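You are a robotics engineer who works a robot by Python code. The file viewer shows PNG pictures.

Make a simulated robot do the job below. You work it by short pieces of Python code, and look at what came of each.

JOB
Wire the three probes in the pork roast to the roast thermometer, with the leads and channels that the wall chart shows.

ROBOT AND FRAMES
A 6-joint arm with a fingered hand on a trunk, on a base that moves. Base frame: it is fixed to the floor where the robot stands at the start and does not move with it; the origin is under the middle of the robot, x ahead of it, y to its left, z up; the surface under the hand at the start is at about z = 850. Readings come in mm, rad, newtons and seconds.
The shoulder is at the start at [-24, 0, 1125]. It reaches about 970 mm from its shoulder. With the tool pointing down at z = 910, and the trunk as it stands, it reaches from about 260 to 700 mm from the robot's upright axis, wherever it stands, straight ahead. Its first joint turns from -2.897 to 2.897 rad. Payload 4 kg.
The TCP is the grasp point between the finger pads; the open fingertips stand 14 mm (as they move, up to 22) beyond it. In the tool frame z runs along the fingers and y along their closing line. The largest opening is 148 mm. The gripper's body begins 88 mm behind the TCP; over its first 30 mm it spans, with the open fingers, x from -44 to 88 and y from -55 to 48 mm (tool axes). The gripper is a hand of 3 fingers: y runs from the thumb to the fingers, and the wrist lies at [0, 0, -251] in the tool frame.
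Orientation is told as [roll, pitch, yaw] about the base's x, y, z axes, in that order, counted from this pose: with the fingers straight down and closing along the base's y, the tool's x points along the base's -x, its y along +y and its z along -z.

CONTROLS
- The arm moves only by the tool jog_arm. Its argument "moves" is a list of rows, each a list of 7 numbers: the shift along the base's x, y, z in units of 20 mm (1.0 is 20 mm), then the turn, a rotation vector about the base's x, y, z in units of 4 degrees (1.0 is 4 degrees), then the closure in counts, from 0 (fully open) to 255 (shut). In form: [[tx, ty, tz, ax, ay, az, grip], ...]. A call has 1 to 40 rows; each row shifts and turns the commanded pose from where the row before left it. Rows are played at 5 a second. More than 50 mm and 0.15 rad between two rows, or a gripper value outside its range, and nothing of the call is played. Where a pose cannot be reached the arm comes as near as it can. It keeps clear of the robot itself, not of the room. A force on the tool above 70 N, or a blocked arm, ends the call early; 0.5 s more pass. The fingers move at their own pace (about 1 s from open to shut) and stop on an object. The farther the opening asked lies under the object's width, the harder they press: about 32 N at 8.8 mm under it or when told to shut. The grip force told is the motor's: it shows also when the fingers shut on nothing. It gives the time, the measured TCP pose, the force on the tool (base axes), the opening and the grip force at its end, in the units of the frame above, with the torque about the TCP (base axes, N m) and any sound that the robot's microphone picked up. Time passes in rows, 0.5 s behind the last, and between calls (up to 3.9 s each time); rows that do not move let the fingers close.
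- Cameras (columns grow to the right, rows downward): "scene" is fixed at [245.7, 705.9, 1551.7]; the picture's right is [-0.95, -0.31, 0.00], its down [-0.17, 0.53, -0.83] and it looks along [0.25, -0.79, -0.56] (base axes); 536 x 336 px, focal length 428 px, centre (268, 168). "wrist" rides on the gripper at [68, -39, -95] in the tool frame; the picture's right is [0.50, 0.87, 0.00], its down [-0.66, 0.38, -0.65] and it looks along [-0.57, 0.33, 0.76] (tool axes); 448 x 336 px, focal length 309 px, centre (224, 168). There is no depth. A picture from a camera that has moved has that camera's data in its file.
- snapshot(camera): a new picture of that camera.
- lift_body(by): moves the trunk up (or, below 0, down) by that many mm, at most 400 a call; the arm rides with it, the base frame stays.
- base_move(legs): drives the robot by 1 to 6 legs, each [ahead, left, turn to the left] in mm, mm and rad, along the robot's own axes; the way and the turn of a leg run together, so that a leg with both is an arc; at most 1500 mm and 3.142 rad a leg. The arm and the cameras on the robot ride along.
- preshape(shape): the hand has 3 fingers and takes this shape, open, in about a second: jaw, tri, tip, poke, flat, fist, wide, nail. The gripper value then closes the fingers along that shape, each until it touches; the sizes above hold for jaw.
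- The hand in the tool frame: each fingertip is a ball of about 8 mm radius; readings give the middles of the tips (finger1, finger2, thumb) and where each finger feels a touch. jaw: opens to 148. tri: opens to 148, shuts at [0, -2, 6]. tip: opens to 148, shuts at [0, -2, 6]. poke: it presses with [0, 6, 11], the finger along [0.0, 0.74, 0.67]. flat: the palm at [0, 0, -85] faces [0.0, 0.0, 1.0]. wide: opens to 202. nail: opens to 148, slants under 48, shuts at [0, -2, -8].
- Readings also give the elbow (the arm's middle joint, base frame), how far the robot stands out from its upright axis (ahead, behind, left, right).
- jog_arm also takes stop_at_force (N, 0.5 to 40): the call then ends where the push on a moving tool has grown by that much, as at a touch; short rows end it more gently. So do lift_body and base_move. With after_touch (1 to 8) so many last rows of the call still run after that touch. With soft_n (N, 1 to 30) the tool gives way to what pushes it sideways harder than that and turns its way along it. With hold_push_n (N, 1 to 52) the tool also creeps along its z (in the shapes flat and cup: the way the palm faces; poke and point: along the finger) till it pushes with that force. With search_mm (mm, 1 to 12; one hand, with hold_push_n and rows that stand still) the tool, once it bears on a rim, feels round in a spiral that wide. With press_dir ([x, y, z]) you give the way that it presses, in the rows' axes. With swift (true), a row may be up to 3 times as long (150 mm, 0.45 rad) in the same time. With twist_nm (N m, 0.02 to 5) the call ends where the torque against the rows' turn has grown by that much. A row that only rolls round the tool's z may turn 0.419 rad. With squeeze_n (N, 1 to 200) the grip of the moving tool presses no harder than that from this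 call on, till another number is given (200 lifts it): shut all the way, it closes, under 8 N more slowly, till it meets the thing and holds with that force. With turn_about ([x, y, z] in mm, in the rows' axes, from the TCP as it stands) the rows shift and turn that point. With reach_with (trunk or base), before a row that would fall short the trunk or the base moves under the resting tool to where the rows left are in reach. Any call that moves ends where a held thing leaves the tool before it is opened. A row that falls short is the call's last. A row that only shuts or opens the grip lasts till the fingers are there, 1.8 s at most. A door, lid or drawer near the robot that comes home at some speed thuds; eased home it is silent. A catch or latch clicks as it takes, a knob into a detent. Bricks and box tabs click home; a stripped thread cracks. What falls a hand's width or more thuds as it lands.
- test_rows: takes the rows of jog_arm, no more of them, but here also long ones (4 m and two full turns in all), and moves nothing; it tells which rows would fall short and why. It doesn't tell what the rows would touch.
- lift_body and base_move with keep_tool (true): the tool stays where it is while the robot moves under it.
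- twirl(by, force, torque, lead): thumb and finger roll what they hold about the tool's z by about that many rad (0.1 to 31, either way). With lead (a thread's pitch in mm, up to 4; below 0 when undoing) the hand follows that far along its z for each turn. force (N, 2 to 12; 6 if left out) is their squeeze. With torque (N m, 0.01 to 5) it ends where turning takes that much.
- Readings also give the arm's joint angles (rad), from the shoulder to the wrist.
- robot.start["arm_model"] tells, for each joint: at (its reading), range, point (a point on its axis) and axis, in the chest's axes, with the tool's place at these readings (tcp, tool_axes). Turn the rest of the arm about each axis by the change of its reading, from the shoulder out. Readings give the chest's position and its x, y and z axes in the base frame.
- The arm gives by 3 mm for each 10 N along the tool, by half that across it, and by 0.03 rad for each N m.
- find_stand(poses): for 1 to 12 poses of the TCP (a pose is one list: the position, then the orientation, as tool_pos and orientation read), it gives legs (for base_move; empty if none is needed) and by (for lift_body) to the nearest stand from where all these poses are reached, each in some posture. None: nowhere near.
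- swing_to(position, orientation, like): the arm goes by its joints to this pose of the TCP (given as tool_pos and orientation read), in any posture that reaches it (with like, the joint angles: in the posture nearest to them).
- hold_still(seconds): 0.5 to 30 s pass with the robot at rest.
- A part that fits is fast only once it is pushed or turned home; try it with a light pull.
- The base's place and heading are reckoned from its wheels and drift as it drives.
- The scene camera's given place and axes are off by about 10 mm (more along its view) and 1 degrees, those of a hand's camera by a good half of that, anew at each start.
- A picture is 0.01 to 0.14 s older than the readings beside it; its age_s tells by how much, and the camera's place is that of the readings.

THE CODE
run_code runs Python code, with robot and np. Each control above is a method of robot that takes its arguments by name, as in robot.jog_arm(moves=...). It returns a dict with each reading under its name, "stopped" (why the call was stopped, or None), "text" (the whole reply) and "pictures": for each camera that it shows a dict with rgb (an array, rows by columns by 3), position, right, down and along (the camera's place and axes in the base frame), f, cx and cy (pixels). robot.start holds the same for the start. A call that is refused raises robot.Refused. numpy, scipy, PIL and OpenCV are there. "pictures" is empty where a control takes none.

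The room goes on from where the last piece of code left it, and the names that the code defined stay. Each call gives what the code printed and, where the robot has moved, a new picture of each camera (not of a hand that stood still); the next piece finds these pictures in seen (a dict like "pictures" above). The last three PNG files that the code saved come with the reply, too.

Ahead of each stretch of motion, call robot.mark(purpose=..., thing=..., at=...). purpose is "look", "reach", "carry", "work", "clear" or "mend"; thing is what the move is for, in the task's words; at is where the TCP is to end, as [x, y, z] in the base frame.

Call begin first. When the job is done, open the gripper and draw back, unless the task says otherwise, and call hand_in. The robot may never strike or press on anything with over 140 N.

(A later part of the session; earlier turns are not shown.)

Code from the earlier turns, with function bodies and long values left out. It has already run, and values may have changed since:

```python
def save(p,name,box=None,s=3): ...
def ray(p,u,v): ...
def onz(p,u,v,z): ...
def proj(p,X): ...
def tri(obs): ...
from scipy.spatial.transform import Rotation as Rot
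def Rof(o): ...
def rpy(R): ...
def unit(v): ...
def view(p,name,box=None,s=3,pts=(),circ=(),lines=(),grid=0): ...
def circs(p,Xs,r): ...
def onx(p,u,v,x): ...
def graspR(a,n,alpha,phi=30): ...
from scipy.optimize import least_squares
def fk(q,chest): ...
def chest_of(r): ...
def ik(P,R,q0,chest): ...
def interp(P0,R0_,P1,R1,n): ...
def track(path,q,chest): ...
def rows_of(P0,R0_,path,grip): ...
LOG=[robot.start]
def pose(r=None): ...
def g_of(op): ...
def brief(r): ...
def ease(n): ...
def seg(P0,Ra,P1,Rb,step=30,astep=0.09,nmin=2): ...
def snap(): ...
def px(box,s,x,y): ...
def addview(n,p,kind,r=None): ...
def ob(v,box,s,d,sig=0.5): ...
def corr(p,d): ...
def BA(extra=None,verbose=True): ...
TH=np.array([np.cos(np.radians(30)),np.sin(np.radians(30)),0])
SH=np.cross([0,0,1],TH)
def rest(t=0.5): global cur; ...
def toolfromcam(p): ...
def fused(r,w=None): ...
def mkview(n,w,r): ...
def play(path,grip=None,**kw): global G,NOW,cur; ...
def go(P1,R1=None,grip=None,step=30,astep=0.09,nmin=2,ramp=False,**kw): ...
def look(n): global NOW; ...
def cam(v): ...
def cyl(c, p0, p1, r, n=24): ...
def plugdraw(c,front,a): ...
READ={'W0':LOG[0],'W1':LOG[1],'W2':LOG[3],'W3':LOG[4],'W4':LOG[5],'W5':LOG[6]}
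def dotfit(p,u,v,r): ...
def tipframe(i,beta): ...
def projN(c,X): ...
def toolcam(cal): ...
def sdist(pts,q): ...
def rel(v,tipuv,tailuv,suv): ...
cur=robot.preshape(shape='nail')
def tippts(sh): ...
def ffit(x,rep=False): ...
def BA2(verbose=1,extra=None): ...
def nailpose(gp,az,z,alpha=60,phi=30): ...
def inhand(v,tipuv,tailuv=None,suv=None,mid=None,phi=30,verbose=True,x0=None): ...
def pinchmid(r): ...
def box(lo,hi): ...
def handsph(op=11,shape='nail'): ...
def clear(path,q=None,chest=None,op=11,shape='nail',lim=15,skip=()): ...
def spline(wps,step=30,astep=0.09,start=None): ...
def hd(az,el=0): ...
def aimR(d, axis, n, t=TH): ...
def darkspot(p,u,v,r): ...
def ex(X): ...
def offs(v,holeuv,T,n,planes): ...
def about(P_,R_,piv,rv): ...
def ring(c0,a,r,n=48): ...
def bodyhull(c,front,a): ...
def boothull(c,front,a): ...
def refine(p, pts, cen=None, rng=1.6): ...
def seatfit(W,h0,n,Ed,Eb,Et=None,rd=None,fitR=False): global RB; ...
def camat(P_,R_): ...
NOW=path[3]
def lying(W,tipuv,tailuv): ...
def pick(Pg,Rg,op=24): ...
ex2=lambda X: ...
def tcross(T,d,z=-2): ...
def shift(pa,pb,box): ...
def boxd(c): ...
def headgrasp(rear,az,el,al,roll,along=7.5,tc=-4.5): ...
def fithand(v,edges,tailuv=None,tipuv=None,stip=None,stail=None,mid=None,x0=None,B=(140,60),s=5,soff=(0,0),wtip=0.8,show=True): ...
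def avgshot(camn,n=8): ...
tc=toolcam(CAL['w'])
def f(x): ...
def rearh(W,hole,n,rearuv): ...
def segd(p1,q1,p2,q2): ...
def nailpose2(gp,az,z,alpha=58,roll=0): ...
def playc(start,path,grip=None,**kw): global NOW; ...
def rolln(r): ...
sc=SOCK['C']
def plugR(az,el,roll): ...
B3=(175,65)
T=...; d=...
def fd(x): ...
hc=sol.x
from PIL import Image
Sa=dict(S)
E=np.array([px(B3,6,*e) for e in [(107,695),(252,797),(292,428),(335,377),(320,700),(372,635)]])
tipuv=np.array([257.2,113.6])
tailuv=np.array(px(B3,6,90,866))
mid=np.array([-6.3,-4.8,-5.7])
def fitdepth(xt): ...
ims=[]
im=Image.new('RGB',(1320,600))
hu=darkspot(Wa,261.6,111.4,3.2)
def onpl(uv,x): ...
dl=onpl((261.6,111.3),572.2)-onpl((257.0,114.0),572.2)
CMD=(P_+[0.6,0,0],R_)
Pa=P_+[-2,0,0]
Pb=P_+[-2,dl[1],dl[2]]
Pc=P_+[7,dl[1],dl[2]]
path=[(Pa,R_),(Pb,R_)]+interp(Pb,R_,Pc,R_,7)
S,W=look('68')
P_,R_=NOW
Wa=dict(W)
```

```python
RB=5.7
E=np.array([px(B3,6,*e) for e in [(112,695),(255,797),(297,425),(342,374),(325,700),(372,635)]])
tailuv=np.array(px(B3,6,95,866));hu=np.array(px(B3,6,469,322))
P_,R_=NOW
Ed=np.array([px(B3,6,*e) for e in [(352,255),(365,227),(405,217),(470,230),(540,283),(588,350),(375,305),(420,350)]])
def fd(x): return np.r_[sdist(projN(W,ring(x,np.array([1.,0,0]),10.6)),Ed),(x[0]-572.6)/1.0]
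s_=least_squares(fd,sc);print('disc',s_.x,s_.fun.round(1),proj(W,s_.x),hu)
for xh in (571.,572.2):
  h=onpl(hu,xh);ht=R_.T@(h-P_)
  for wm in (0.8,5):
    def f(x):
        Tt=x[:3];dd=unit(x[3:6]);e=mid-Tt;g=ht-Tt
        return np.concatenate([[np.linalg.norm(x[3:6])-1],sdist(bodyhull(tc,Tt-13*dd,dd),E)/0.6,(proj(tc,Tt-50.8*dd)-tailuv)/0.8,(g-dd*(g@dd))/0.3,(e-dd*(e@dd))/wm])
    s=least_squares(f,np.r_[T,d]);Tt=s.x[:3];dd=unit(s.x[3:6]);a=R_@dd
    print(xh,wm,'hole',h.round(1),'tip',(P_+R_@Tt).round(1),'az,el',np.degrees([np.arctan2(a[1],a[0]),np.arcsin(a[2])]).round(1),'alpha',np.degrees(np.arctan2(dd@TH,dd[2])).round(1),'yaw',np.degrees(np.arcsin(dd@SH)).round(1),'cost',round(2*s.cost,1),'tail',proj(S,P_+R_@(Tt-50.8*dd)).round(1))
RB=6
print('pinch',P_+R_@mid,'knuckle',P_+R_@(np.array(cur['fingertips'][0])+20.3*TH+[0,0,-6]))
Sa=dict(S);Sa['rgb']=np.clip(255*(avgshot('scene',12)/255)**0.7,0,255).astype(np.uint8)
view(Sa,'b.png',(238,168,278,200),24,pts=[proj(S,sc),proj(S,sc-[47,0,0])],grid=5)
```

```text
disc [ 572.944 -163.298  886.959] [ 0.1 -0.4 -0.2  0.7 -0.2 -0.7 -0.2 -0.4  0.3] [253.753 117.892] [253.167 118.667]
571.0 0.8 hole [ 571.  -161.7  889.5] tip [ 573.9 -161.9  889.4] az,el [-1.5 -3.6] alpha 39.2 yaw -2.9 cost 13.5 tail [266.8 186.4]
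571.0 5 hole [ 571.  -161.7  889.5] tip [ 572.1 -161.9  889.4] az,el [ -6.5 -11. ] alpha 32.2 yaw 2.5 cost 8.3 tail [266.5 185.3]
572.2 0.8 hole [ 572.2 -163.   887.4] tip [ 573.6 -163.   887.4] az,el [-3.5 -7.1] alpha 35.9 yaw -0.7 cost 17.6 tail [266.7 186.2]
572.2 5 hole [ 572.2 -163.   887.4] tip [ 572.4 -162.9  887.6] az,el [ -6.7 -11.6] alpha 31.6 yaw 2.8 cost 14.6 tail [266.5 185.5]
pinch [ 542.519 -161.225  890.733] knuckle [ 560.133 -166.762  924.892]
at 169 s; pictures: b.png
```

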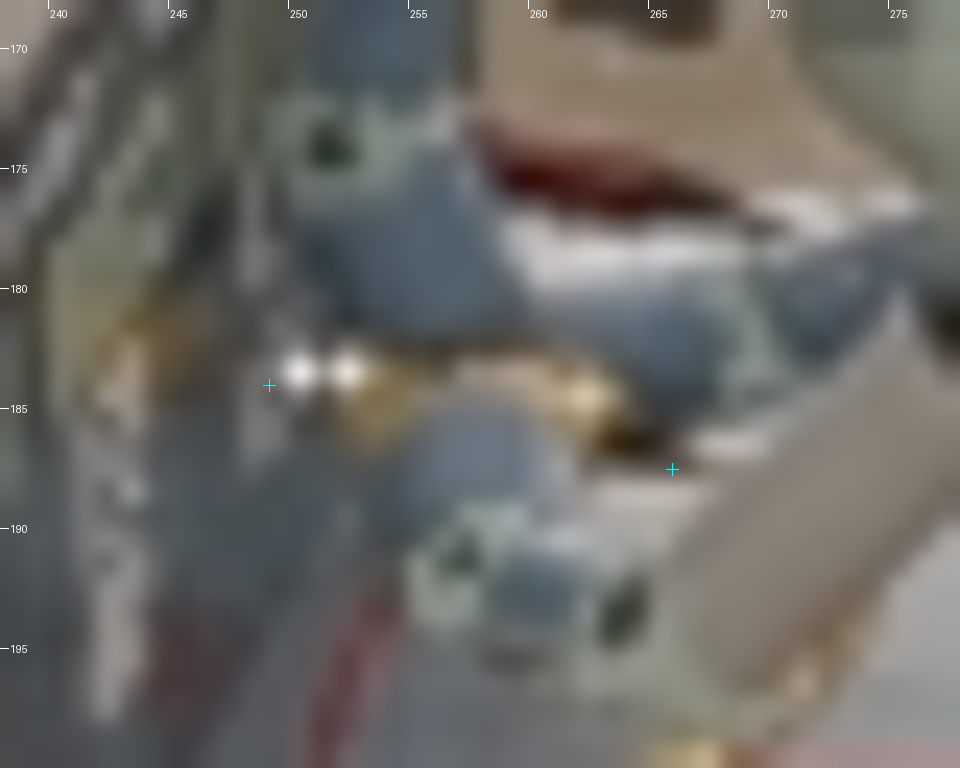

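```python
P_,R_=NOW
a=hd(-2.5,-6.5);h=np.array([572.2,-163.,887.4])
rv=np.cross(a,[1,0,0]);rv=unit(rv)*np.arcsin(np.linalg.norm(rv))
path=[(lambda q:(q[0]+[1.0*u,0,0],q[1]))(about(P_,R_,h,rv*u)) for u in (0.33,0.67,1.0)]
P1,R1=path[-1]
path+=interp(P1,R1,P1+[9,0,0],R1,7)
clear(path,op=6,lim=10)
robot.mark(purpose='work',thing='yellow lead plug into channel C',at=[float(v) for v in P1+[6,0,0]])
play(path,255,stop_at_force=8)
S,W=look('69');READ['W69']=cur
Wa=dict(W);Wa['rgb']=np.clip(255*(avgshot('wrist')/255)**0.6,0,255).astype(np.uint8)
view(Wa,'a.png',(175,65,315,225),6,pts=[proj(W,h)],lines=[[proj(W,h),proj(W,h-[45,0,0])]])
```

```text
clearance {'thermo': (-6.4, 'f0k1', 9), 'plugD': (-0.2, 'f1k1.5', 9)}
ik err 0.0 max dq [0.01 0.02 0.   0.01 0.   0.06 0.03] q end [ 0.41  0.67  0.    2.08  2.55  0.73 -1.75] min|q6| 0.62 q5 2.55 2.55
t: 171.1
tool_pos: [555.0, -163.0, 888.5]
orientation: [0.497, 0.827, -2.476]
wrist_force: [-1.4, 0.7, 2.2]
torque: [-0.02, 0.01, -0.04]
gripper_width: 10.1
grip_force: 16.2
fingertips: [[5.8, 2.8, -14.3], [-10.3, 5.7, -8.7], [0.1, -13.5, -9.5]]
touch: [[0.0, -0.9, -6.8], [-8.7, 0.7, -4.2], [-3.8, -8.2, -5.2]]
joint angles: [0.412, 0.663, 0.0, 2.105, 2.555, 0.74, -1.759]
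joints allow a turn about the tool's z of: [4.712, -1.222]
trunk travel left (down, up): [-275.0, 42.0]
chest position: [-55.0, -0.4, 1129.7]
stopped in row 9: the force on the tool changed by as much as was asked; the commanded pose now lies on the row's line, as far along as the tool got
log 79 fused [ 554.9 -163.   889.2] aim [ 561.5 -164.   890.2]
pose [ 555.  -163.6  888.8]
at 171 s; pictures: scene, wrist, a.png
```

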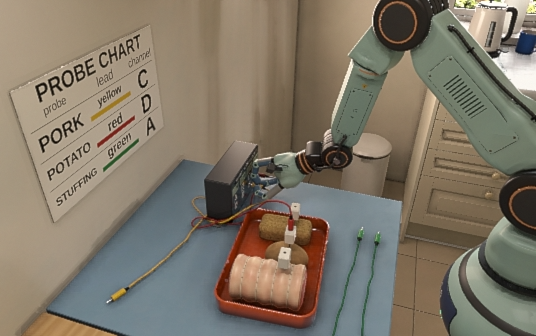

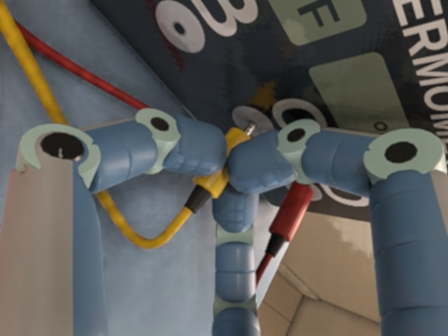

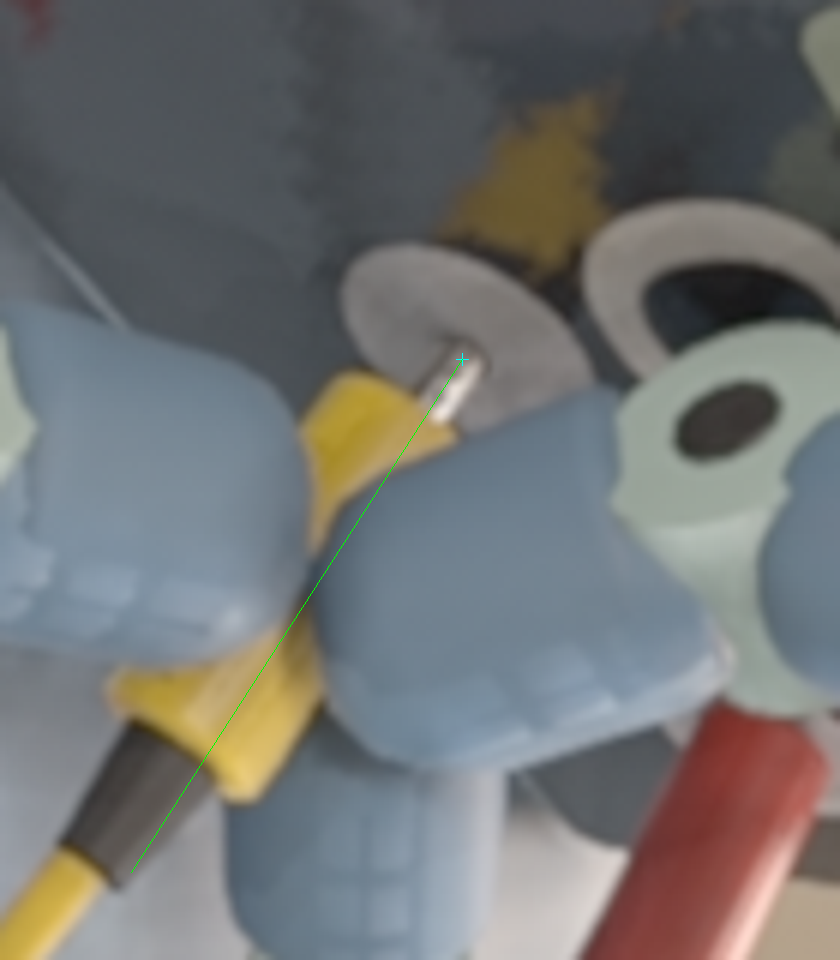

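```python
RB=5.7
E=np.array([px(B3,6,*e) for e in [(106,690),(252,800),(300,425),(350,372),(400,385),(457,437),(320,705)]])
tailuv=np.array(px(B3,6,93,862));hu=np.array(px(B3,6,466,357))
P_,R_=NOW;mid=pinchmid(cur)
def fitin(W,P_,R_,E,tailuv,h,mid=None,wm=1.5,x0=None,n=(1,0,0),wn=0.15):
    ht=R_.T@(h-P_);nt=R_.T@np.array(n,float)
    def f(x):
        Tt=x[:3];dd=unit(x[3:6]);g=ht-Tt
        r=[[np.linalg.norm(x[3:6])-1],sdist(bodyhull(tc,Tt-13*dd,dd),E)/0.6,(g-dd*(g@dd))/0.3,(dd-nt)/wn]
        if tailuv is not None: r.append((proj(tc,Tt-50.8*dd)-tailuv)/0.8)
        if mid is not None: e=mid-Tt;r.append((e-dd*(e@dd))/wm)
        return np.concatenate(r)
    s=least_squares(f,np.r_[ht+5*nt,nt]);Tt=s.x[:3];dd=unit(s.x[3:6]);a=R_@dd
    print('hole',h.round(1),'depth',((Tt-ht)@dd).round(1),'gap',(13-(Tt-ht)@dd).round(1),'axis',a.round(3),'alpha',np.degrees(np.arctan2(dd@TH,dd[2])).round(1),'cost',round(2*s.cost,1),'rear',(P_+R_@(Tt-41*dd)).round(1))
    return Tt,dd
h=onpl(hu,572.3)
Ti,di=fitin(W,P_,R_,E,tailuv,h,mid)
RB=6
print('pinch',P_+R_@mid)
Sa=dict(S);Sa['rgb']=np.clip(255*(avgshot('scene',12)/255)**0.7,0,255).astype(np.uint8)
view(Sa,'b.png',(238,168,278,200),24,pts=[proj(S,sc),proj(S,sc-[45,0,0])],grid=5)
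```

```text
hole [ 572.3 -162.9  887.8] depth 4.6 gap 8.4 axis [ 0.999 -0.037  0.016] alpha 37.5 cost 17.2 rear [ 535.9 -161.   887. ]
pinch [ 546.94  -162.917  885.816]
at 171 s; pictures: b.png
```

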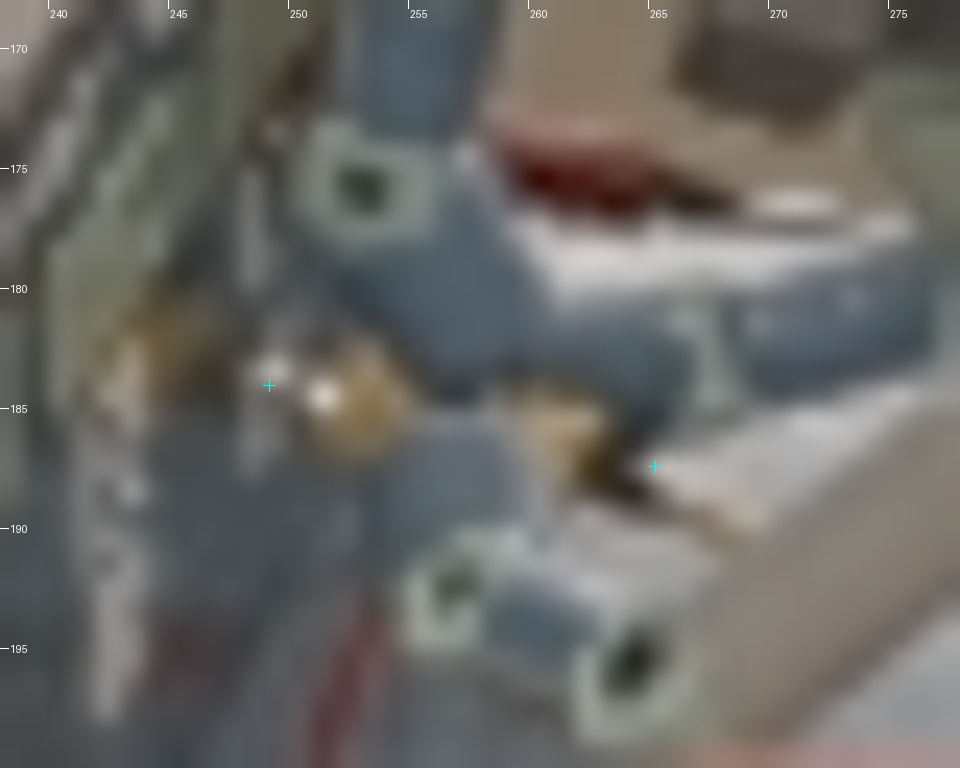

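```python
P_,R_=NOW
Pa=P_+[1.5,-1.2,1.0];Pb=Pa+[9,0,0]
path=[(Pa,R_)]+interp(Pa,R_,Pb,R_,8)
robot.mark(purpose='work',thing='yellow lead plug into channel C',at=[float(v) for v in P_+[5,-1,1]])
play(path,255,stop_at_force=11,squeeze_n=19)
S,W=look('70');READ['W70']=cur
Wa=dict(W);Wa['rgb']=np.clip(255*(avgshot('wrist')/255)**0.6,0,255).astype(np.uint8)
view(Wa,'a.png',(175,65,315,225),6,pts=[proj(W,h)],lines=[[proj(W,h),proj(W,h-[45,0,0])]])
```

```text
t: 173.5
tool_pos: [563.8, -161.7, 892.9]
orientation: [0.498, 0.823, -2.473]
wrist_force: [-7.3, 8.5, 4.3]
torque: [0.03, 0.1, -0.03]
gripper_width: 1.6
grip_force: 18.9
fingertips: [[-1.4, -4.0, -20.4], [-1.3, 6.2, -11.9], [-0.5, -10.9, -6.9]]
touch: [-, -, [-3.0, -8.2, -2.3]]
joint angles: [0.403, 0.663, 0.0, 2.08, 2.546, 0.714, -1.74]
joints allow a turn about the tool's z of: [4.712, -1.222]
trunk travel left (down, up): [-275.0, 42.0]
chest position: [-54.6, 0.1, 1130.0]
log 80 fused [ 563.8 -161.7  892.9] aim [ 565.5 -164.8  889.8]
pose [ 563.  -162.1  892.1]
at 173 s; pictures: scene, wrist, a.png
```

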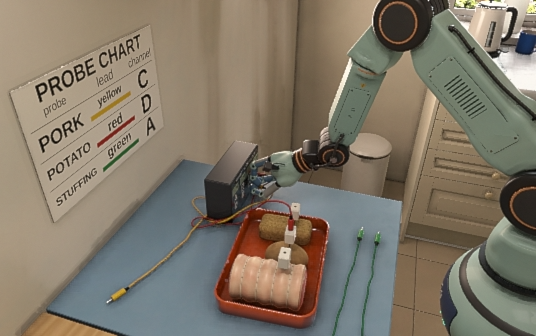

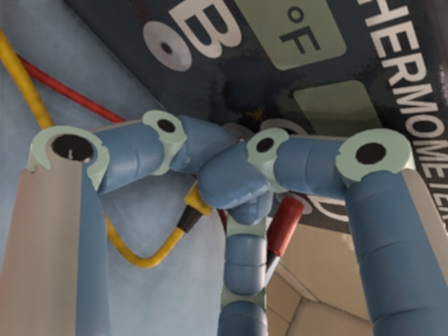

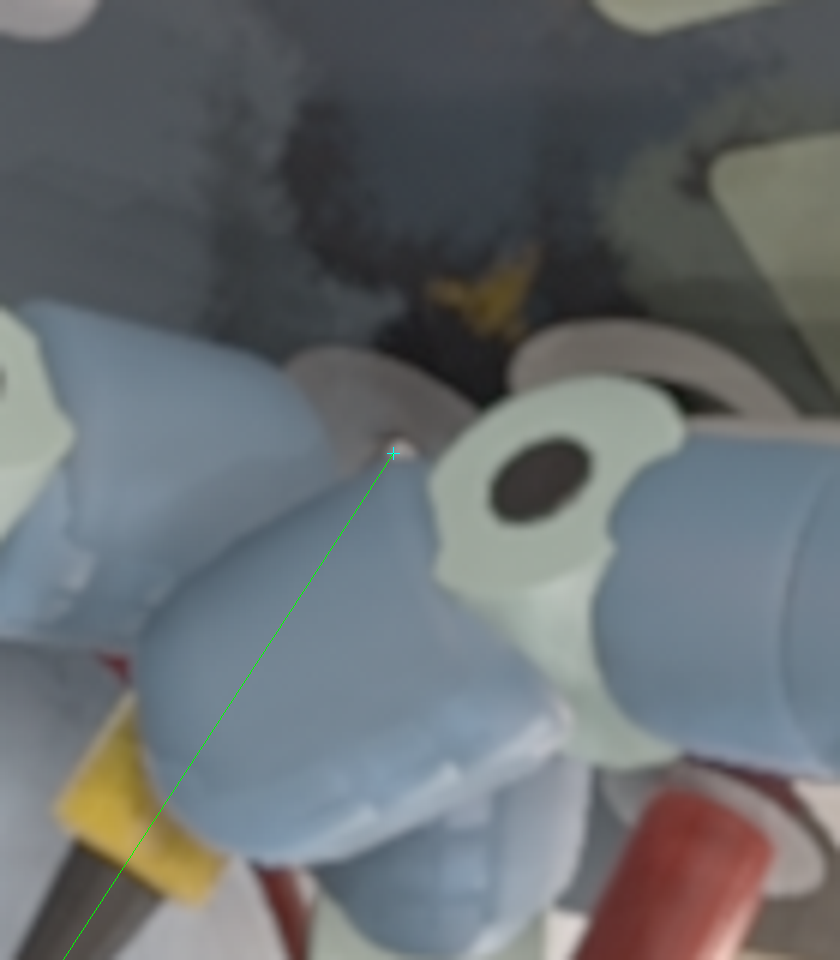

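```python
RB=5.7
E=np.array([px(B3,6,*e) for e in [(57,812),(197,903),(130,695),(225,860),(120,862)][:4]])
hu=np.array(px(B3,6,397,450))
P_,R_=NOW
h=onpl(hu,572.3)
Ti,di=fitin(W,P_,R_,E,np.array([185.,230.5]),h,None,wn=0.05)
RB=6
view(Wa,'a.png',(160,110,300,270),6,lines=plugdraw(tc,Ti-13*di,di))
for k,fp in enumerate(cur['fingertips']): print(k,(P_+R_@np.array(fp)).round(1))
Sa=dict(S);Sa['rgb']=np.clip(255*(avgshot('scene',12)/255)**0.7,0,255).astype(np.uint8)
view(Sa,'b.png',(238,168,278,200),24,pts=[proj(S,sc),proj(S,sc-[45,0,0])],grid=5)
for op in (10,14,20):
    H={n:P_+R_@c for n,c,r in handsph(op)};print(op,{k:H[k].round(1).tolist() for k in('f0k0','f0k1','f1k0','f1k1','f2k0')})
```

```text
hole [ 572.3 -162.6  888.4] depth 5.5 gap 7.5 axis [1.    0.021 0.011] alpha 37.2 cost 13.2 rear [ 536.8 -163.   887.8]
0 [ 544.8 -159.6  902. ]
1 [ 554.4 -168.6  900.3]
2 [ 554.3 -152.7  892.3]
10 {'f0k0': [563.9, -163.5, 907.6], 'f0k1': [571.3, -165.5, 927.3], 'f1k0': [551.9, -173.0, 891.0], 'f1k1': [540.5, -189.8, 885.0], 'f2k0': [552.7, -150.6, 893.0]}
14 {'f0k0': [565.1, -163.7, 909.2], 'f0k1': [572.4, -165.6, 928.9], 'f1k0': [551.3, -174.6, 890.1], 'f1k1': [539.9, -191.4, 884.1], 'f2k0': [552.1, -148.8, 892.3]}
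20 {'f0k0': [566.9, -164.0, 911.6], 'f0k1': [574.2, -165.9, 931.3], 'f1k0': [550.3, -177.1, 888.7], 'f1k1': [538.9, -193.9, 882.6], 'f2k0': [551.3, -146.0, 891.4]}
at 173 s; pictures: a.png, b.png
```

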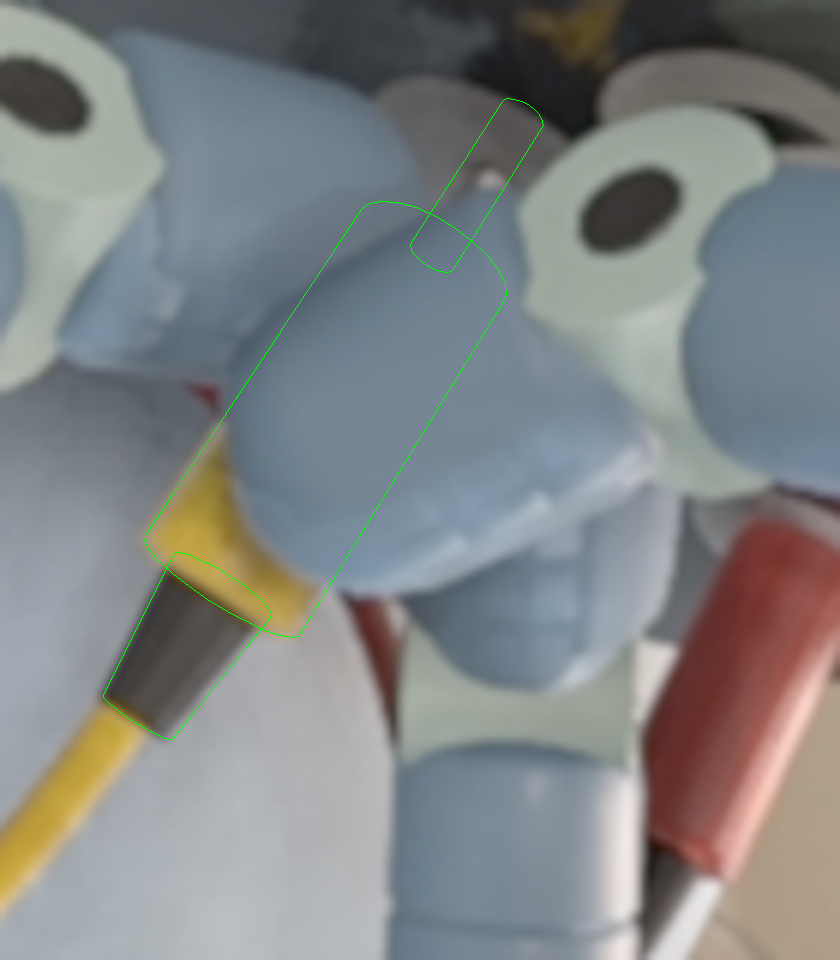

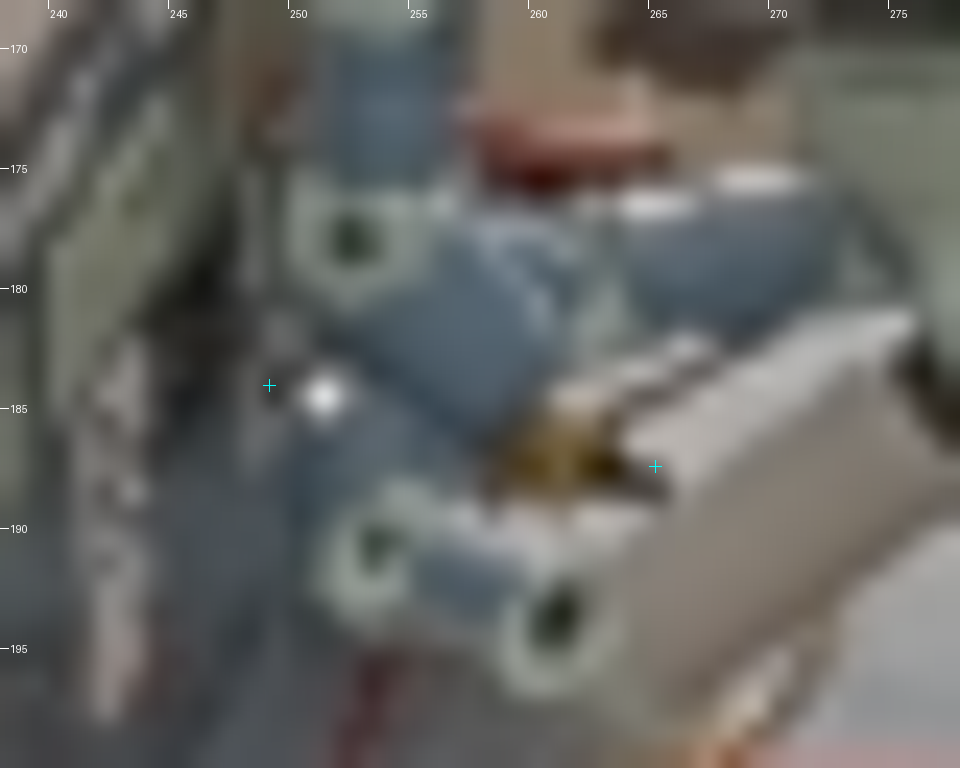

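```python
P_,R_=NOW
CMD=(np.array([565.5,-164.8,889.8]),R_)
R3=graspR([1,0,0],rolln(-5),19);P3=np.array([532.6,-162.9,887.9])
def Rmix(u): return Rot.from_rotvec(Rot.from_matrix(R3@R_.T).as_rotvec()*u).as_matrix()@R_
path=[(np.array([561.5,-162.3,892.3]),Rmix(0.15)),(np.array([558.5,-162.5,891.8]),Rmix(0.35)),(np.array([552,-162.7,890.6]),Rmix(0.55)),(np.array([544,-162.8,889.3]),Rmix(0.8)),(np.array([536.5,-162.9,888.3]),Rmix(0.95)),(P3,R3)]
clear(path,op=19,lim=10)
robot.mark(purpose='work',thing='yellow lead plug into channel C',at=[float(v) for v in P3])
playc(CMD,path,[g_of(13),g_of(19)]+[g_of(19)]*2+[g_of(22)]*2)
CMD=path[-1]
S,W=look('71');READ['W71']=cur
Wa=dict(W);Wa['rgb']=np.clip(255*(avgshot('wrist')/255)**0.6,0,255).astype(np.uint8)
view(Wa,'a.png',(175,50,315,210),6,pts=[proj(W,h)],lines=[[proj(W,h),proj(W,h-[45,0,0])]])
```

```text
clearance {'thermo': (-8.6, 'f0k1', 0), 'plugD': (-0.9, 'f1k1', 1)}
ik err 0.0 max dq [0.02 0.05 0.   0.03 0.03 0.14 0.05] q end [ 0.47  0.83  0.    2.2   2.63  1.27 -1.95] min|q6| 0.79 q5 2.58 2.63
t: 175.0
tool_pos: [533.8, -161.6, 889.8]
orientation: [0.884, 1.035, -2.161]
wrist_force: [0.1, -0.4, -0.2]
torque: [0.02, -0.01, -0.01]
gripper_width: 21.5
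grip_force: 0.1
fingertips: [[15.8, 8.5, -8.3], [-16.7, 9.9, -8.3], [-0.4, -19.2, -8.2]]
joint angles: [0.461, 0.82, 0.0, 2.204, 2.642, 1.269, -1.948]
joints allow a turn about the tool's z of: [4.887, -1.047]
trunk travel left (down, up): [-275.0, 42.0]
chest position: [-54.4, 0.2, 1129.5]
log 81 fused [ 533.5 -161.7  889.5] aim [ 532.6 -162.9  887.9]
pose [ 533.6 -162.4  888.9]
at 175 s; pictures: scene, wrist, a.png
```

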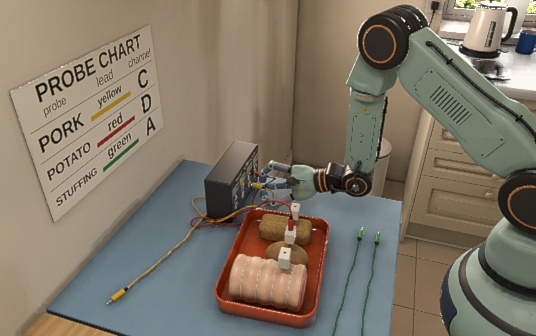

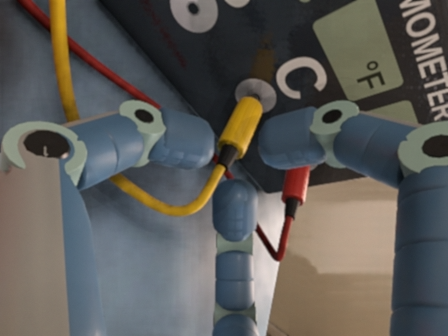

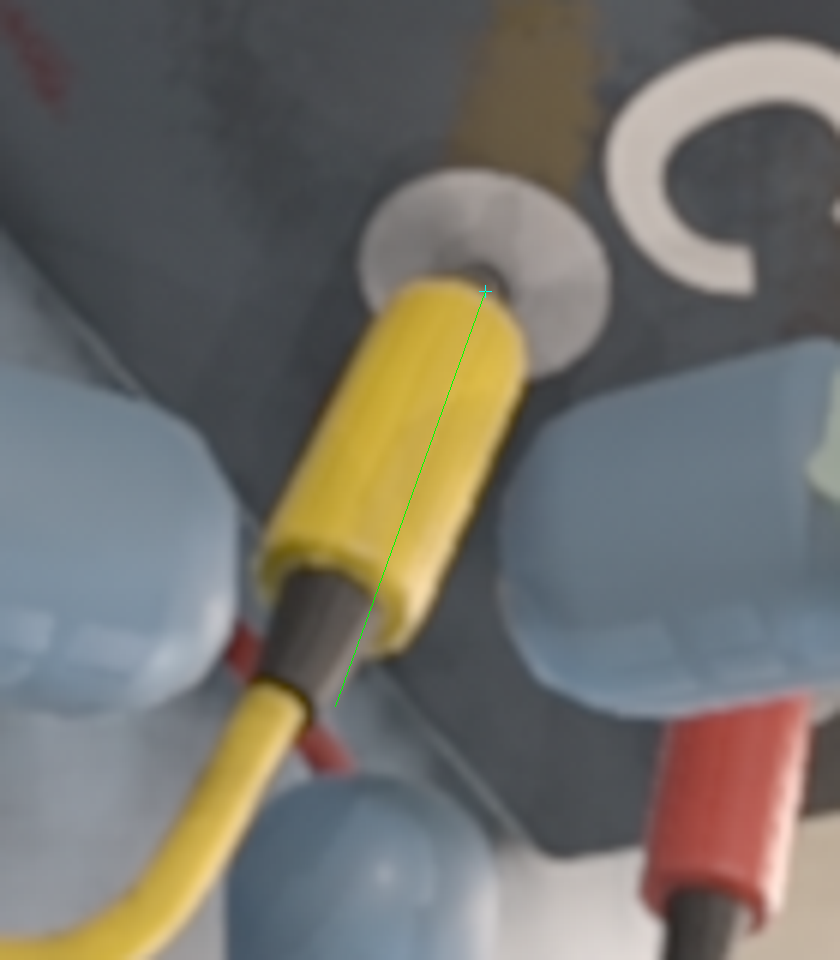

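```python
B4=(175,50);RB=5.7
P_,R_=NOW
Ed=np.array([px(B4,6,*e) for e in [(360,255),(385,200),(470,168),(560,195),(611,285),(590,348),(540,376),(372,305)]])
def fd(x): return np.r_[sdist(projN(W,ring(x,np.array([1.,0,0]),10.6)),Ed),(x[0]-572.6)/1.0]
s_=least_squares(fd,sc);print('disc',s_.x,s_.fun.round(1));h=s_.x-[0.4,0,0]
E=np.array([px(B4,6,*e) for e in [(259,570),(310,450),(385,305),(435,278),(485,288),(527,365),(470,500),(410,640),(385,657)]])
Ti,di=fitin(W,P_,R_,E,np.array(px(B4,6,283,702)),h,None,wn=0.06);RB=6
print('rear in tool',(Ti-41*di).round(1),'TCP',P_)
view(Wa,'a.png',(175,50,315,210),6,lines=plugdraw(tc,Ti-13*di,di))
Sa=dict(S);Sa['rgb']=np.clip(255*(avgshot('scene',12)/255)**0.7,0,255).astype(np.uint8)
view(Sa,'b.png',(238,168,288,205),20,pts=[proj(S,sc),proj(S,sc-[45,0,0]),proj(S,P_+R_@(Ti-50.8*di))],grid=5)
```

```text
disc [ 572.879 -161.844  888.557] [-0.2 -0.3 -0.2  0.1 -0.5 -0.1 -0.2 -0.3  0.3]
hole [ 572.5 -161.8  888.6] depth 5.6 gap 7.4 axis [ 0.996 -0.     0.084] alpha 23.8 cost 24.0 rear [ 537.2 -161.5  885.7]
rear in tool [-1.4 -1.5  4.4] TCP [ 533.593 -162.398  888.947]
at 175 s; pictures: a.png, b.png
```

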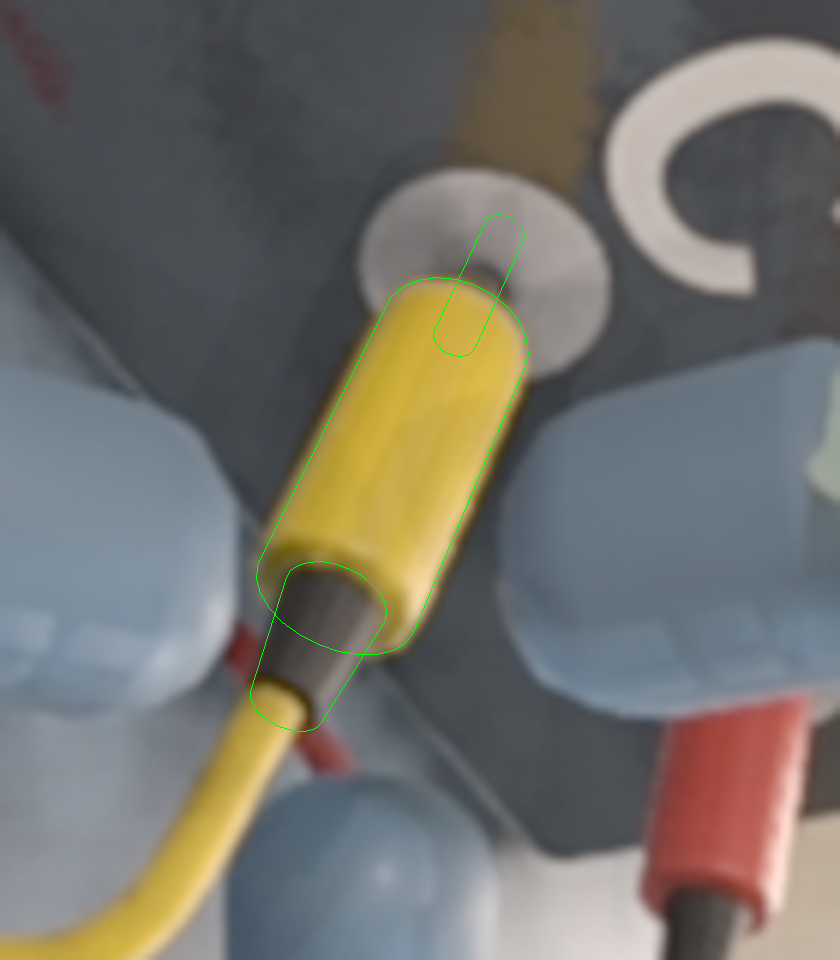

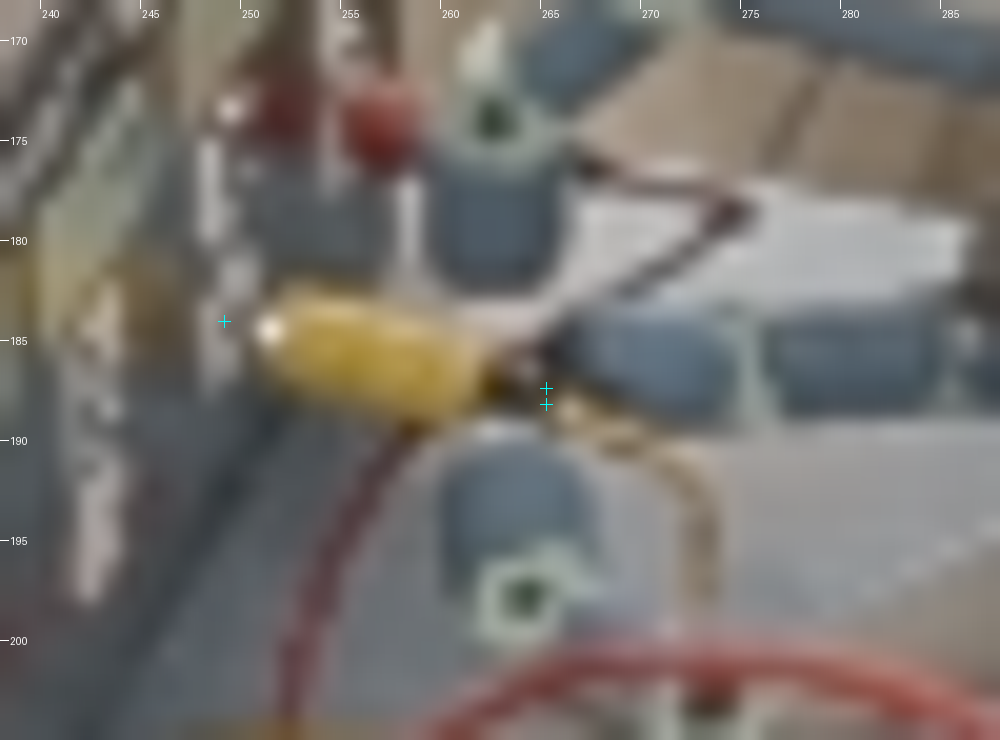

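```python
P_,R_=NOW
P1=P_+[-0.5,0.4,-1.2]
robot.mark(purpose='work',thing='yellow lead plug into channel C',at=[float(v) for v in P1])
play([(P1,R_)]*4,[g_of(16),g_of(10),255,255],squeeze_n=12)
S,W=look('72');READ['W72']=cur
Wa=dict(W);Wa['rgb']=np.clip(255*(avgshot('wrist',4)/255)**0.6,0,255).astype(np.uint8)
view(Wa,'a.png',(175,50,315,210),6,pts=[proj(W,h)],lines=[[proj(W,h),proj(W,h-[45,0,0])]])
Sa=dict(S);Sa['rgb']=np.clip(255*(avgshot('scene',8)/255)**0.7,0,255).astype(np.uint8)
view(Sa,'b.png',(238,168,288,205),20,pts=[proj(S,sc),proj(S,sc-[45,0,0])],grid=5)
```

```text
t: 176.7
tool_pos: [532.2, -162.2, 888.4]
orientation: [0.885, 1.036, -2.158]
wrist_force: [-2.4, -0.5, 0.7]
mean force: [-1.11, -0.14, 0.03]
torque: [0.06, -0.02, 0.04]
gripper_width: 2.6
grip_force: 5.4
fingertips: [[7.6, 3.9, -7.5], [-7.9, 4.8, -8.0], [0.7, -10.2, -8.0]]
touch: [[2.3, 1.5, 0.5], [-4.1, 0.9, -6.0], [-0.9, -3.9, -5.7]]
joint angles: [0.463, 0.826, 0.0, 2.206, 2.642, 1.276, -1.951]
joints allow a turn about the tool's z of: [4.887, -1.047]
trunk travel left (down, up): [-275.0, 42.0]
chest position: [-54.6, 0.3, 1129.5]
log 82 fused [ 531.7 -162.1  887.7] aim [ 533.1 -162.   887.7]
pose [ 531.6 -162.2  887.4]
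at 177 s; pictures: scene, wrist, a.png, b.png
```

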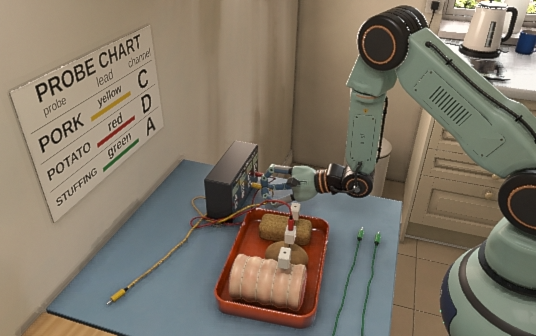

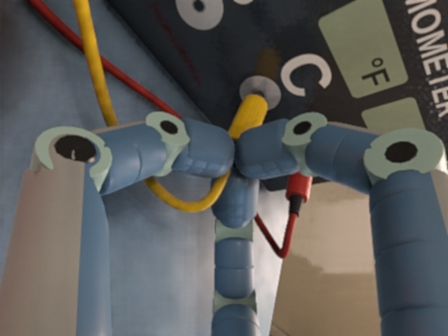

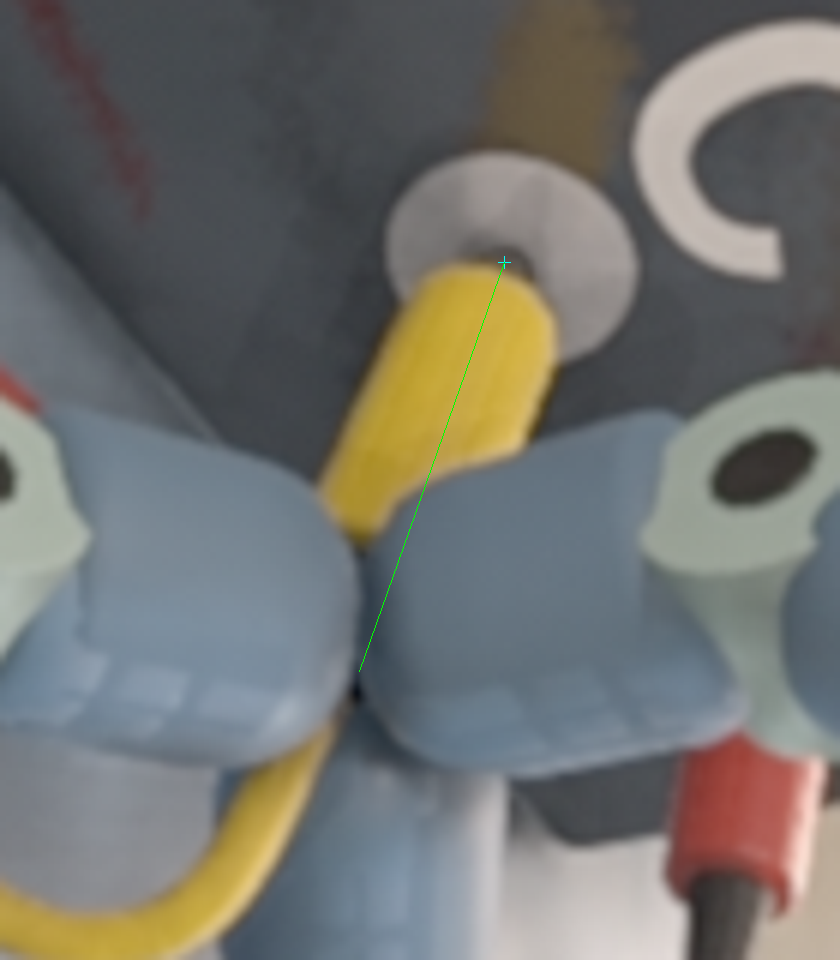

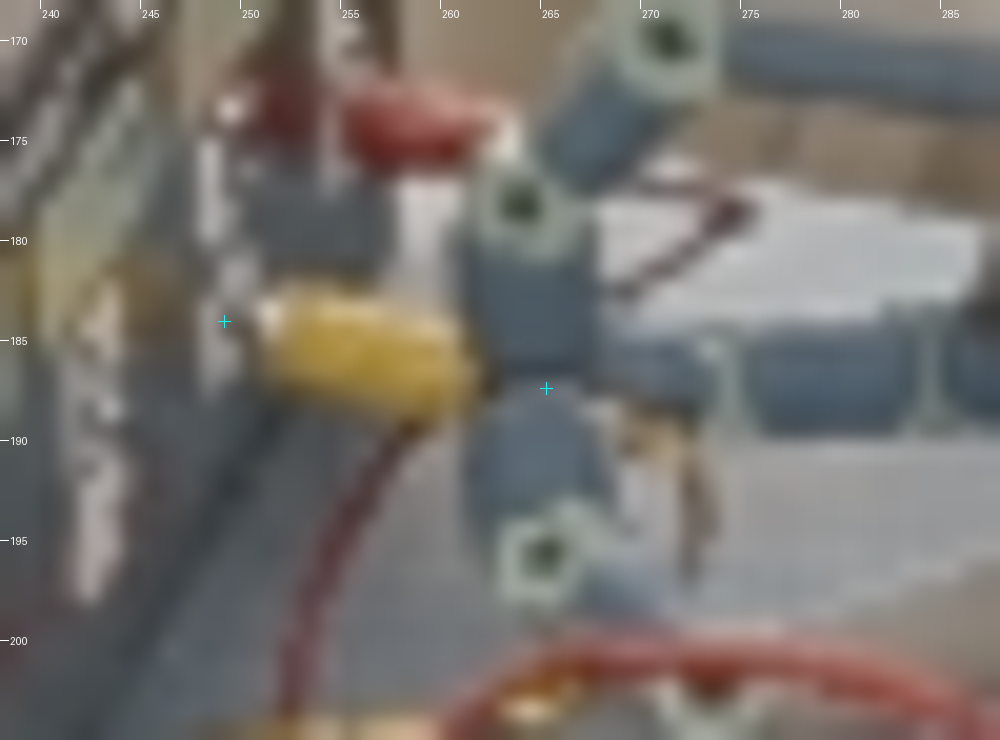

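```python
P_,R_=NOW
Pa=P_+[4,-0.3,0.6];Pb=P_+[21,-0.5,0.2]
path=interp(P_,R_,Pa,R_,3)+interp(Pa,R_,Pb,R_,13)
robot.mark(purpose='work',thing='yellow lead plug into channel C',at=[float(v) for v in P_+[11,0,0.5]])
play(path,255,stop_at_force=24,squeeze_n=20)
S,W=look('73');READ['W73']=cur
Wa=dict(W);Wa['rgb']=np.clip(255*(avgshot('wrist',4)/255)**0.6,0,255).astype(np.uint8)
view(Wa,'a.png',(175,50,315,210),6,pts=[proj(W,h)],lines=[[proj(W,h),proj(W,h-[45,0,0])]])
Sa=dict(S);Sa['rgb']=np.clip(255*(avgshot('scene',8)/255)**0.7,0,255).astype(np.uint8)
view(Sa,'b.png',(238,168,288,205),20,pts=[proj(S,sc),proj(S,sc-[45,0,0])],grid=5)
```

```text
t: 180.5
tool_pos: [538.2, -163.3, 888.5]
orientation: [0.89, 1.037, -2.155]
wrist_force: [-7.6, 1.4, 4.7]
torque: [0.02, 0.02, 0.0]
gripper_width: 3.4
grip_force: 20.3
fingertips: [[6.4, 4.4, -9.6], [-9.1, 3.9, -7.4], [0.7, -10.2, -8.0]]
touch: [[0.9, -0.7, -3.8], [-4.5, 0.4, -4.6], [-1.2, -4.8, -3.7]]
joint angles: [0.456, 0.827, 0.0, 2.185, 2.646, 1.26, -1.943]
joints allow a turn about the tool's z of: [4.887, -1.047]
trunk travel left (down, up): [-275.0, 42.0]
chest position: [-55.4, 1.6, 1129.7]
stopped in row 16: the force on the tool changed by as much as was asked; the commanded pose now lies on the row's line, as far along as the tool got
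log 83 fused [ 538.3 -162.3  888.5] aim [ 552.6 -162.7  887.6]
pose [ 538.4 -162.5  888.9]
at 180 s; pictures: scene, wrist, a.png, b.png
```

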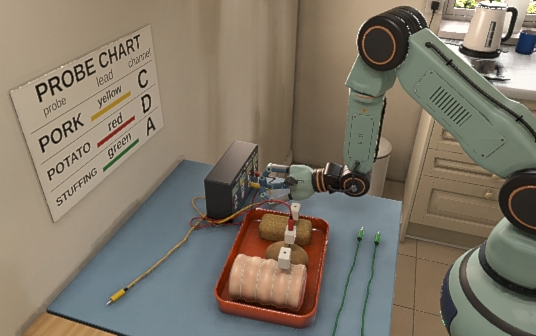

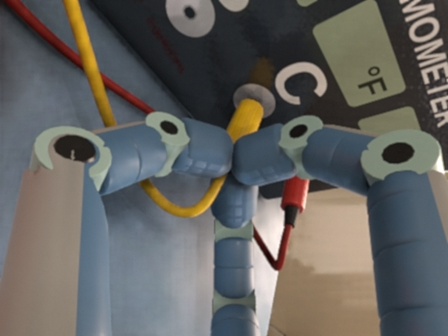

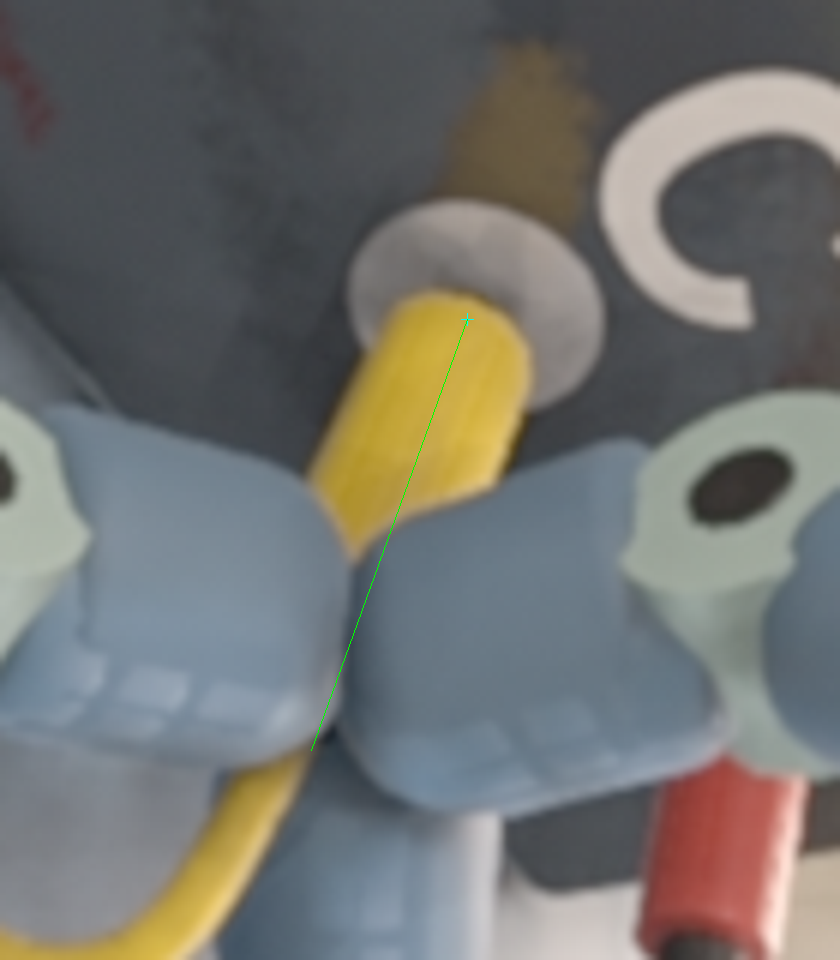

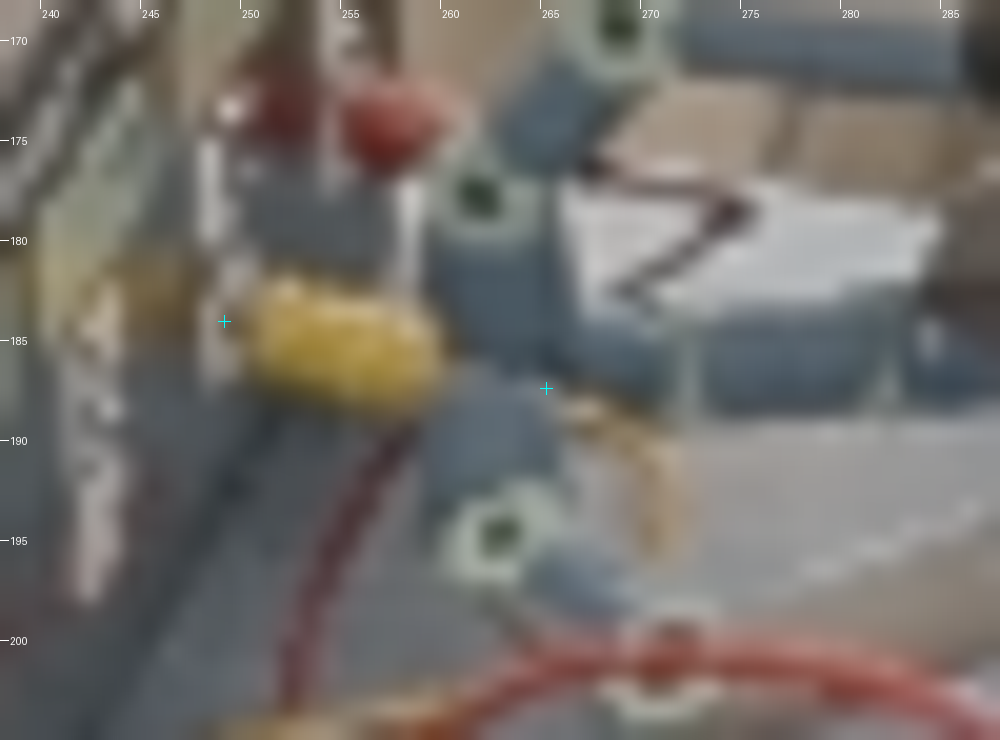

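```python
RB=5.7
P_,R_=NOW
Ed=np.array([px(B4,6,*e) for e in [(347,290),(372,232),(455,199),(550,226),(605,315),(585,378),(540,408),(358,338)]])
def fd(x): return np.r_[sdist(projN(W,ring(x,np.array([1.,0,0]),10.6)),Ed),(x[0]-572.6)/1.0]
s_=least_squares(fd,sc);print('disc',s_.x,s_.fun.round(1));h=s_.x-[0.4,0,0]
E=np.array([px(B4,6,*e) for e in [(306,470),(345,392),(390,313),(435,290),(490,302),(532,375),(520,425),(497,485)]])
Ti,di=fitin(W,P_,R_,E,None,h,None,wn=0.05);RB=6
view(Wa,'a.png',(175,50,315,210),6,lines=plugdraw(tc,Ti-13*di,di))
print(rest(0.5)['mean force'],LOG[29]['wrist_force'],LOG[29]['tool_pos'],LOG[29]['stopped'])
```

```text
disc [ 572.772 -161.68   889.205] [-0.2 -0.3 -0.   0.2 -0.3 -0.2 -0.1  0.   0.2]
hole [ 572.4 -161.7  889.2] depth 6.8 gap 6.2 axis [ 0.991 -0.118 -0.055] alpha 16.2 cost 38.4 rear [ 538.5 -157.6  891.5]
[-7.0, 0.62, 4.48] [-20.9, 0.3, 3.1] [544.4, -210.4, 887.1] None
at 181 s; pictures: scene, wrist, a.png
```

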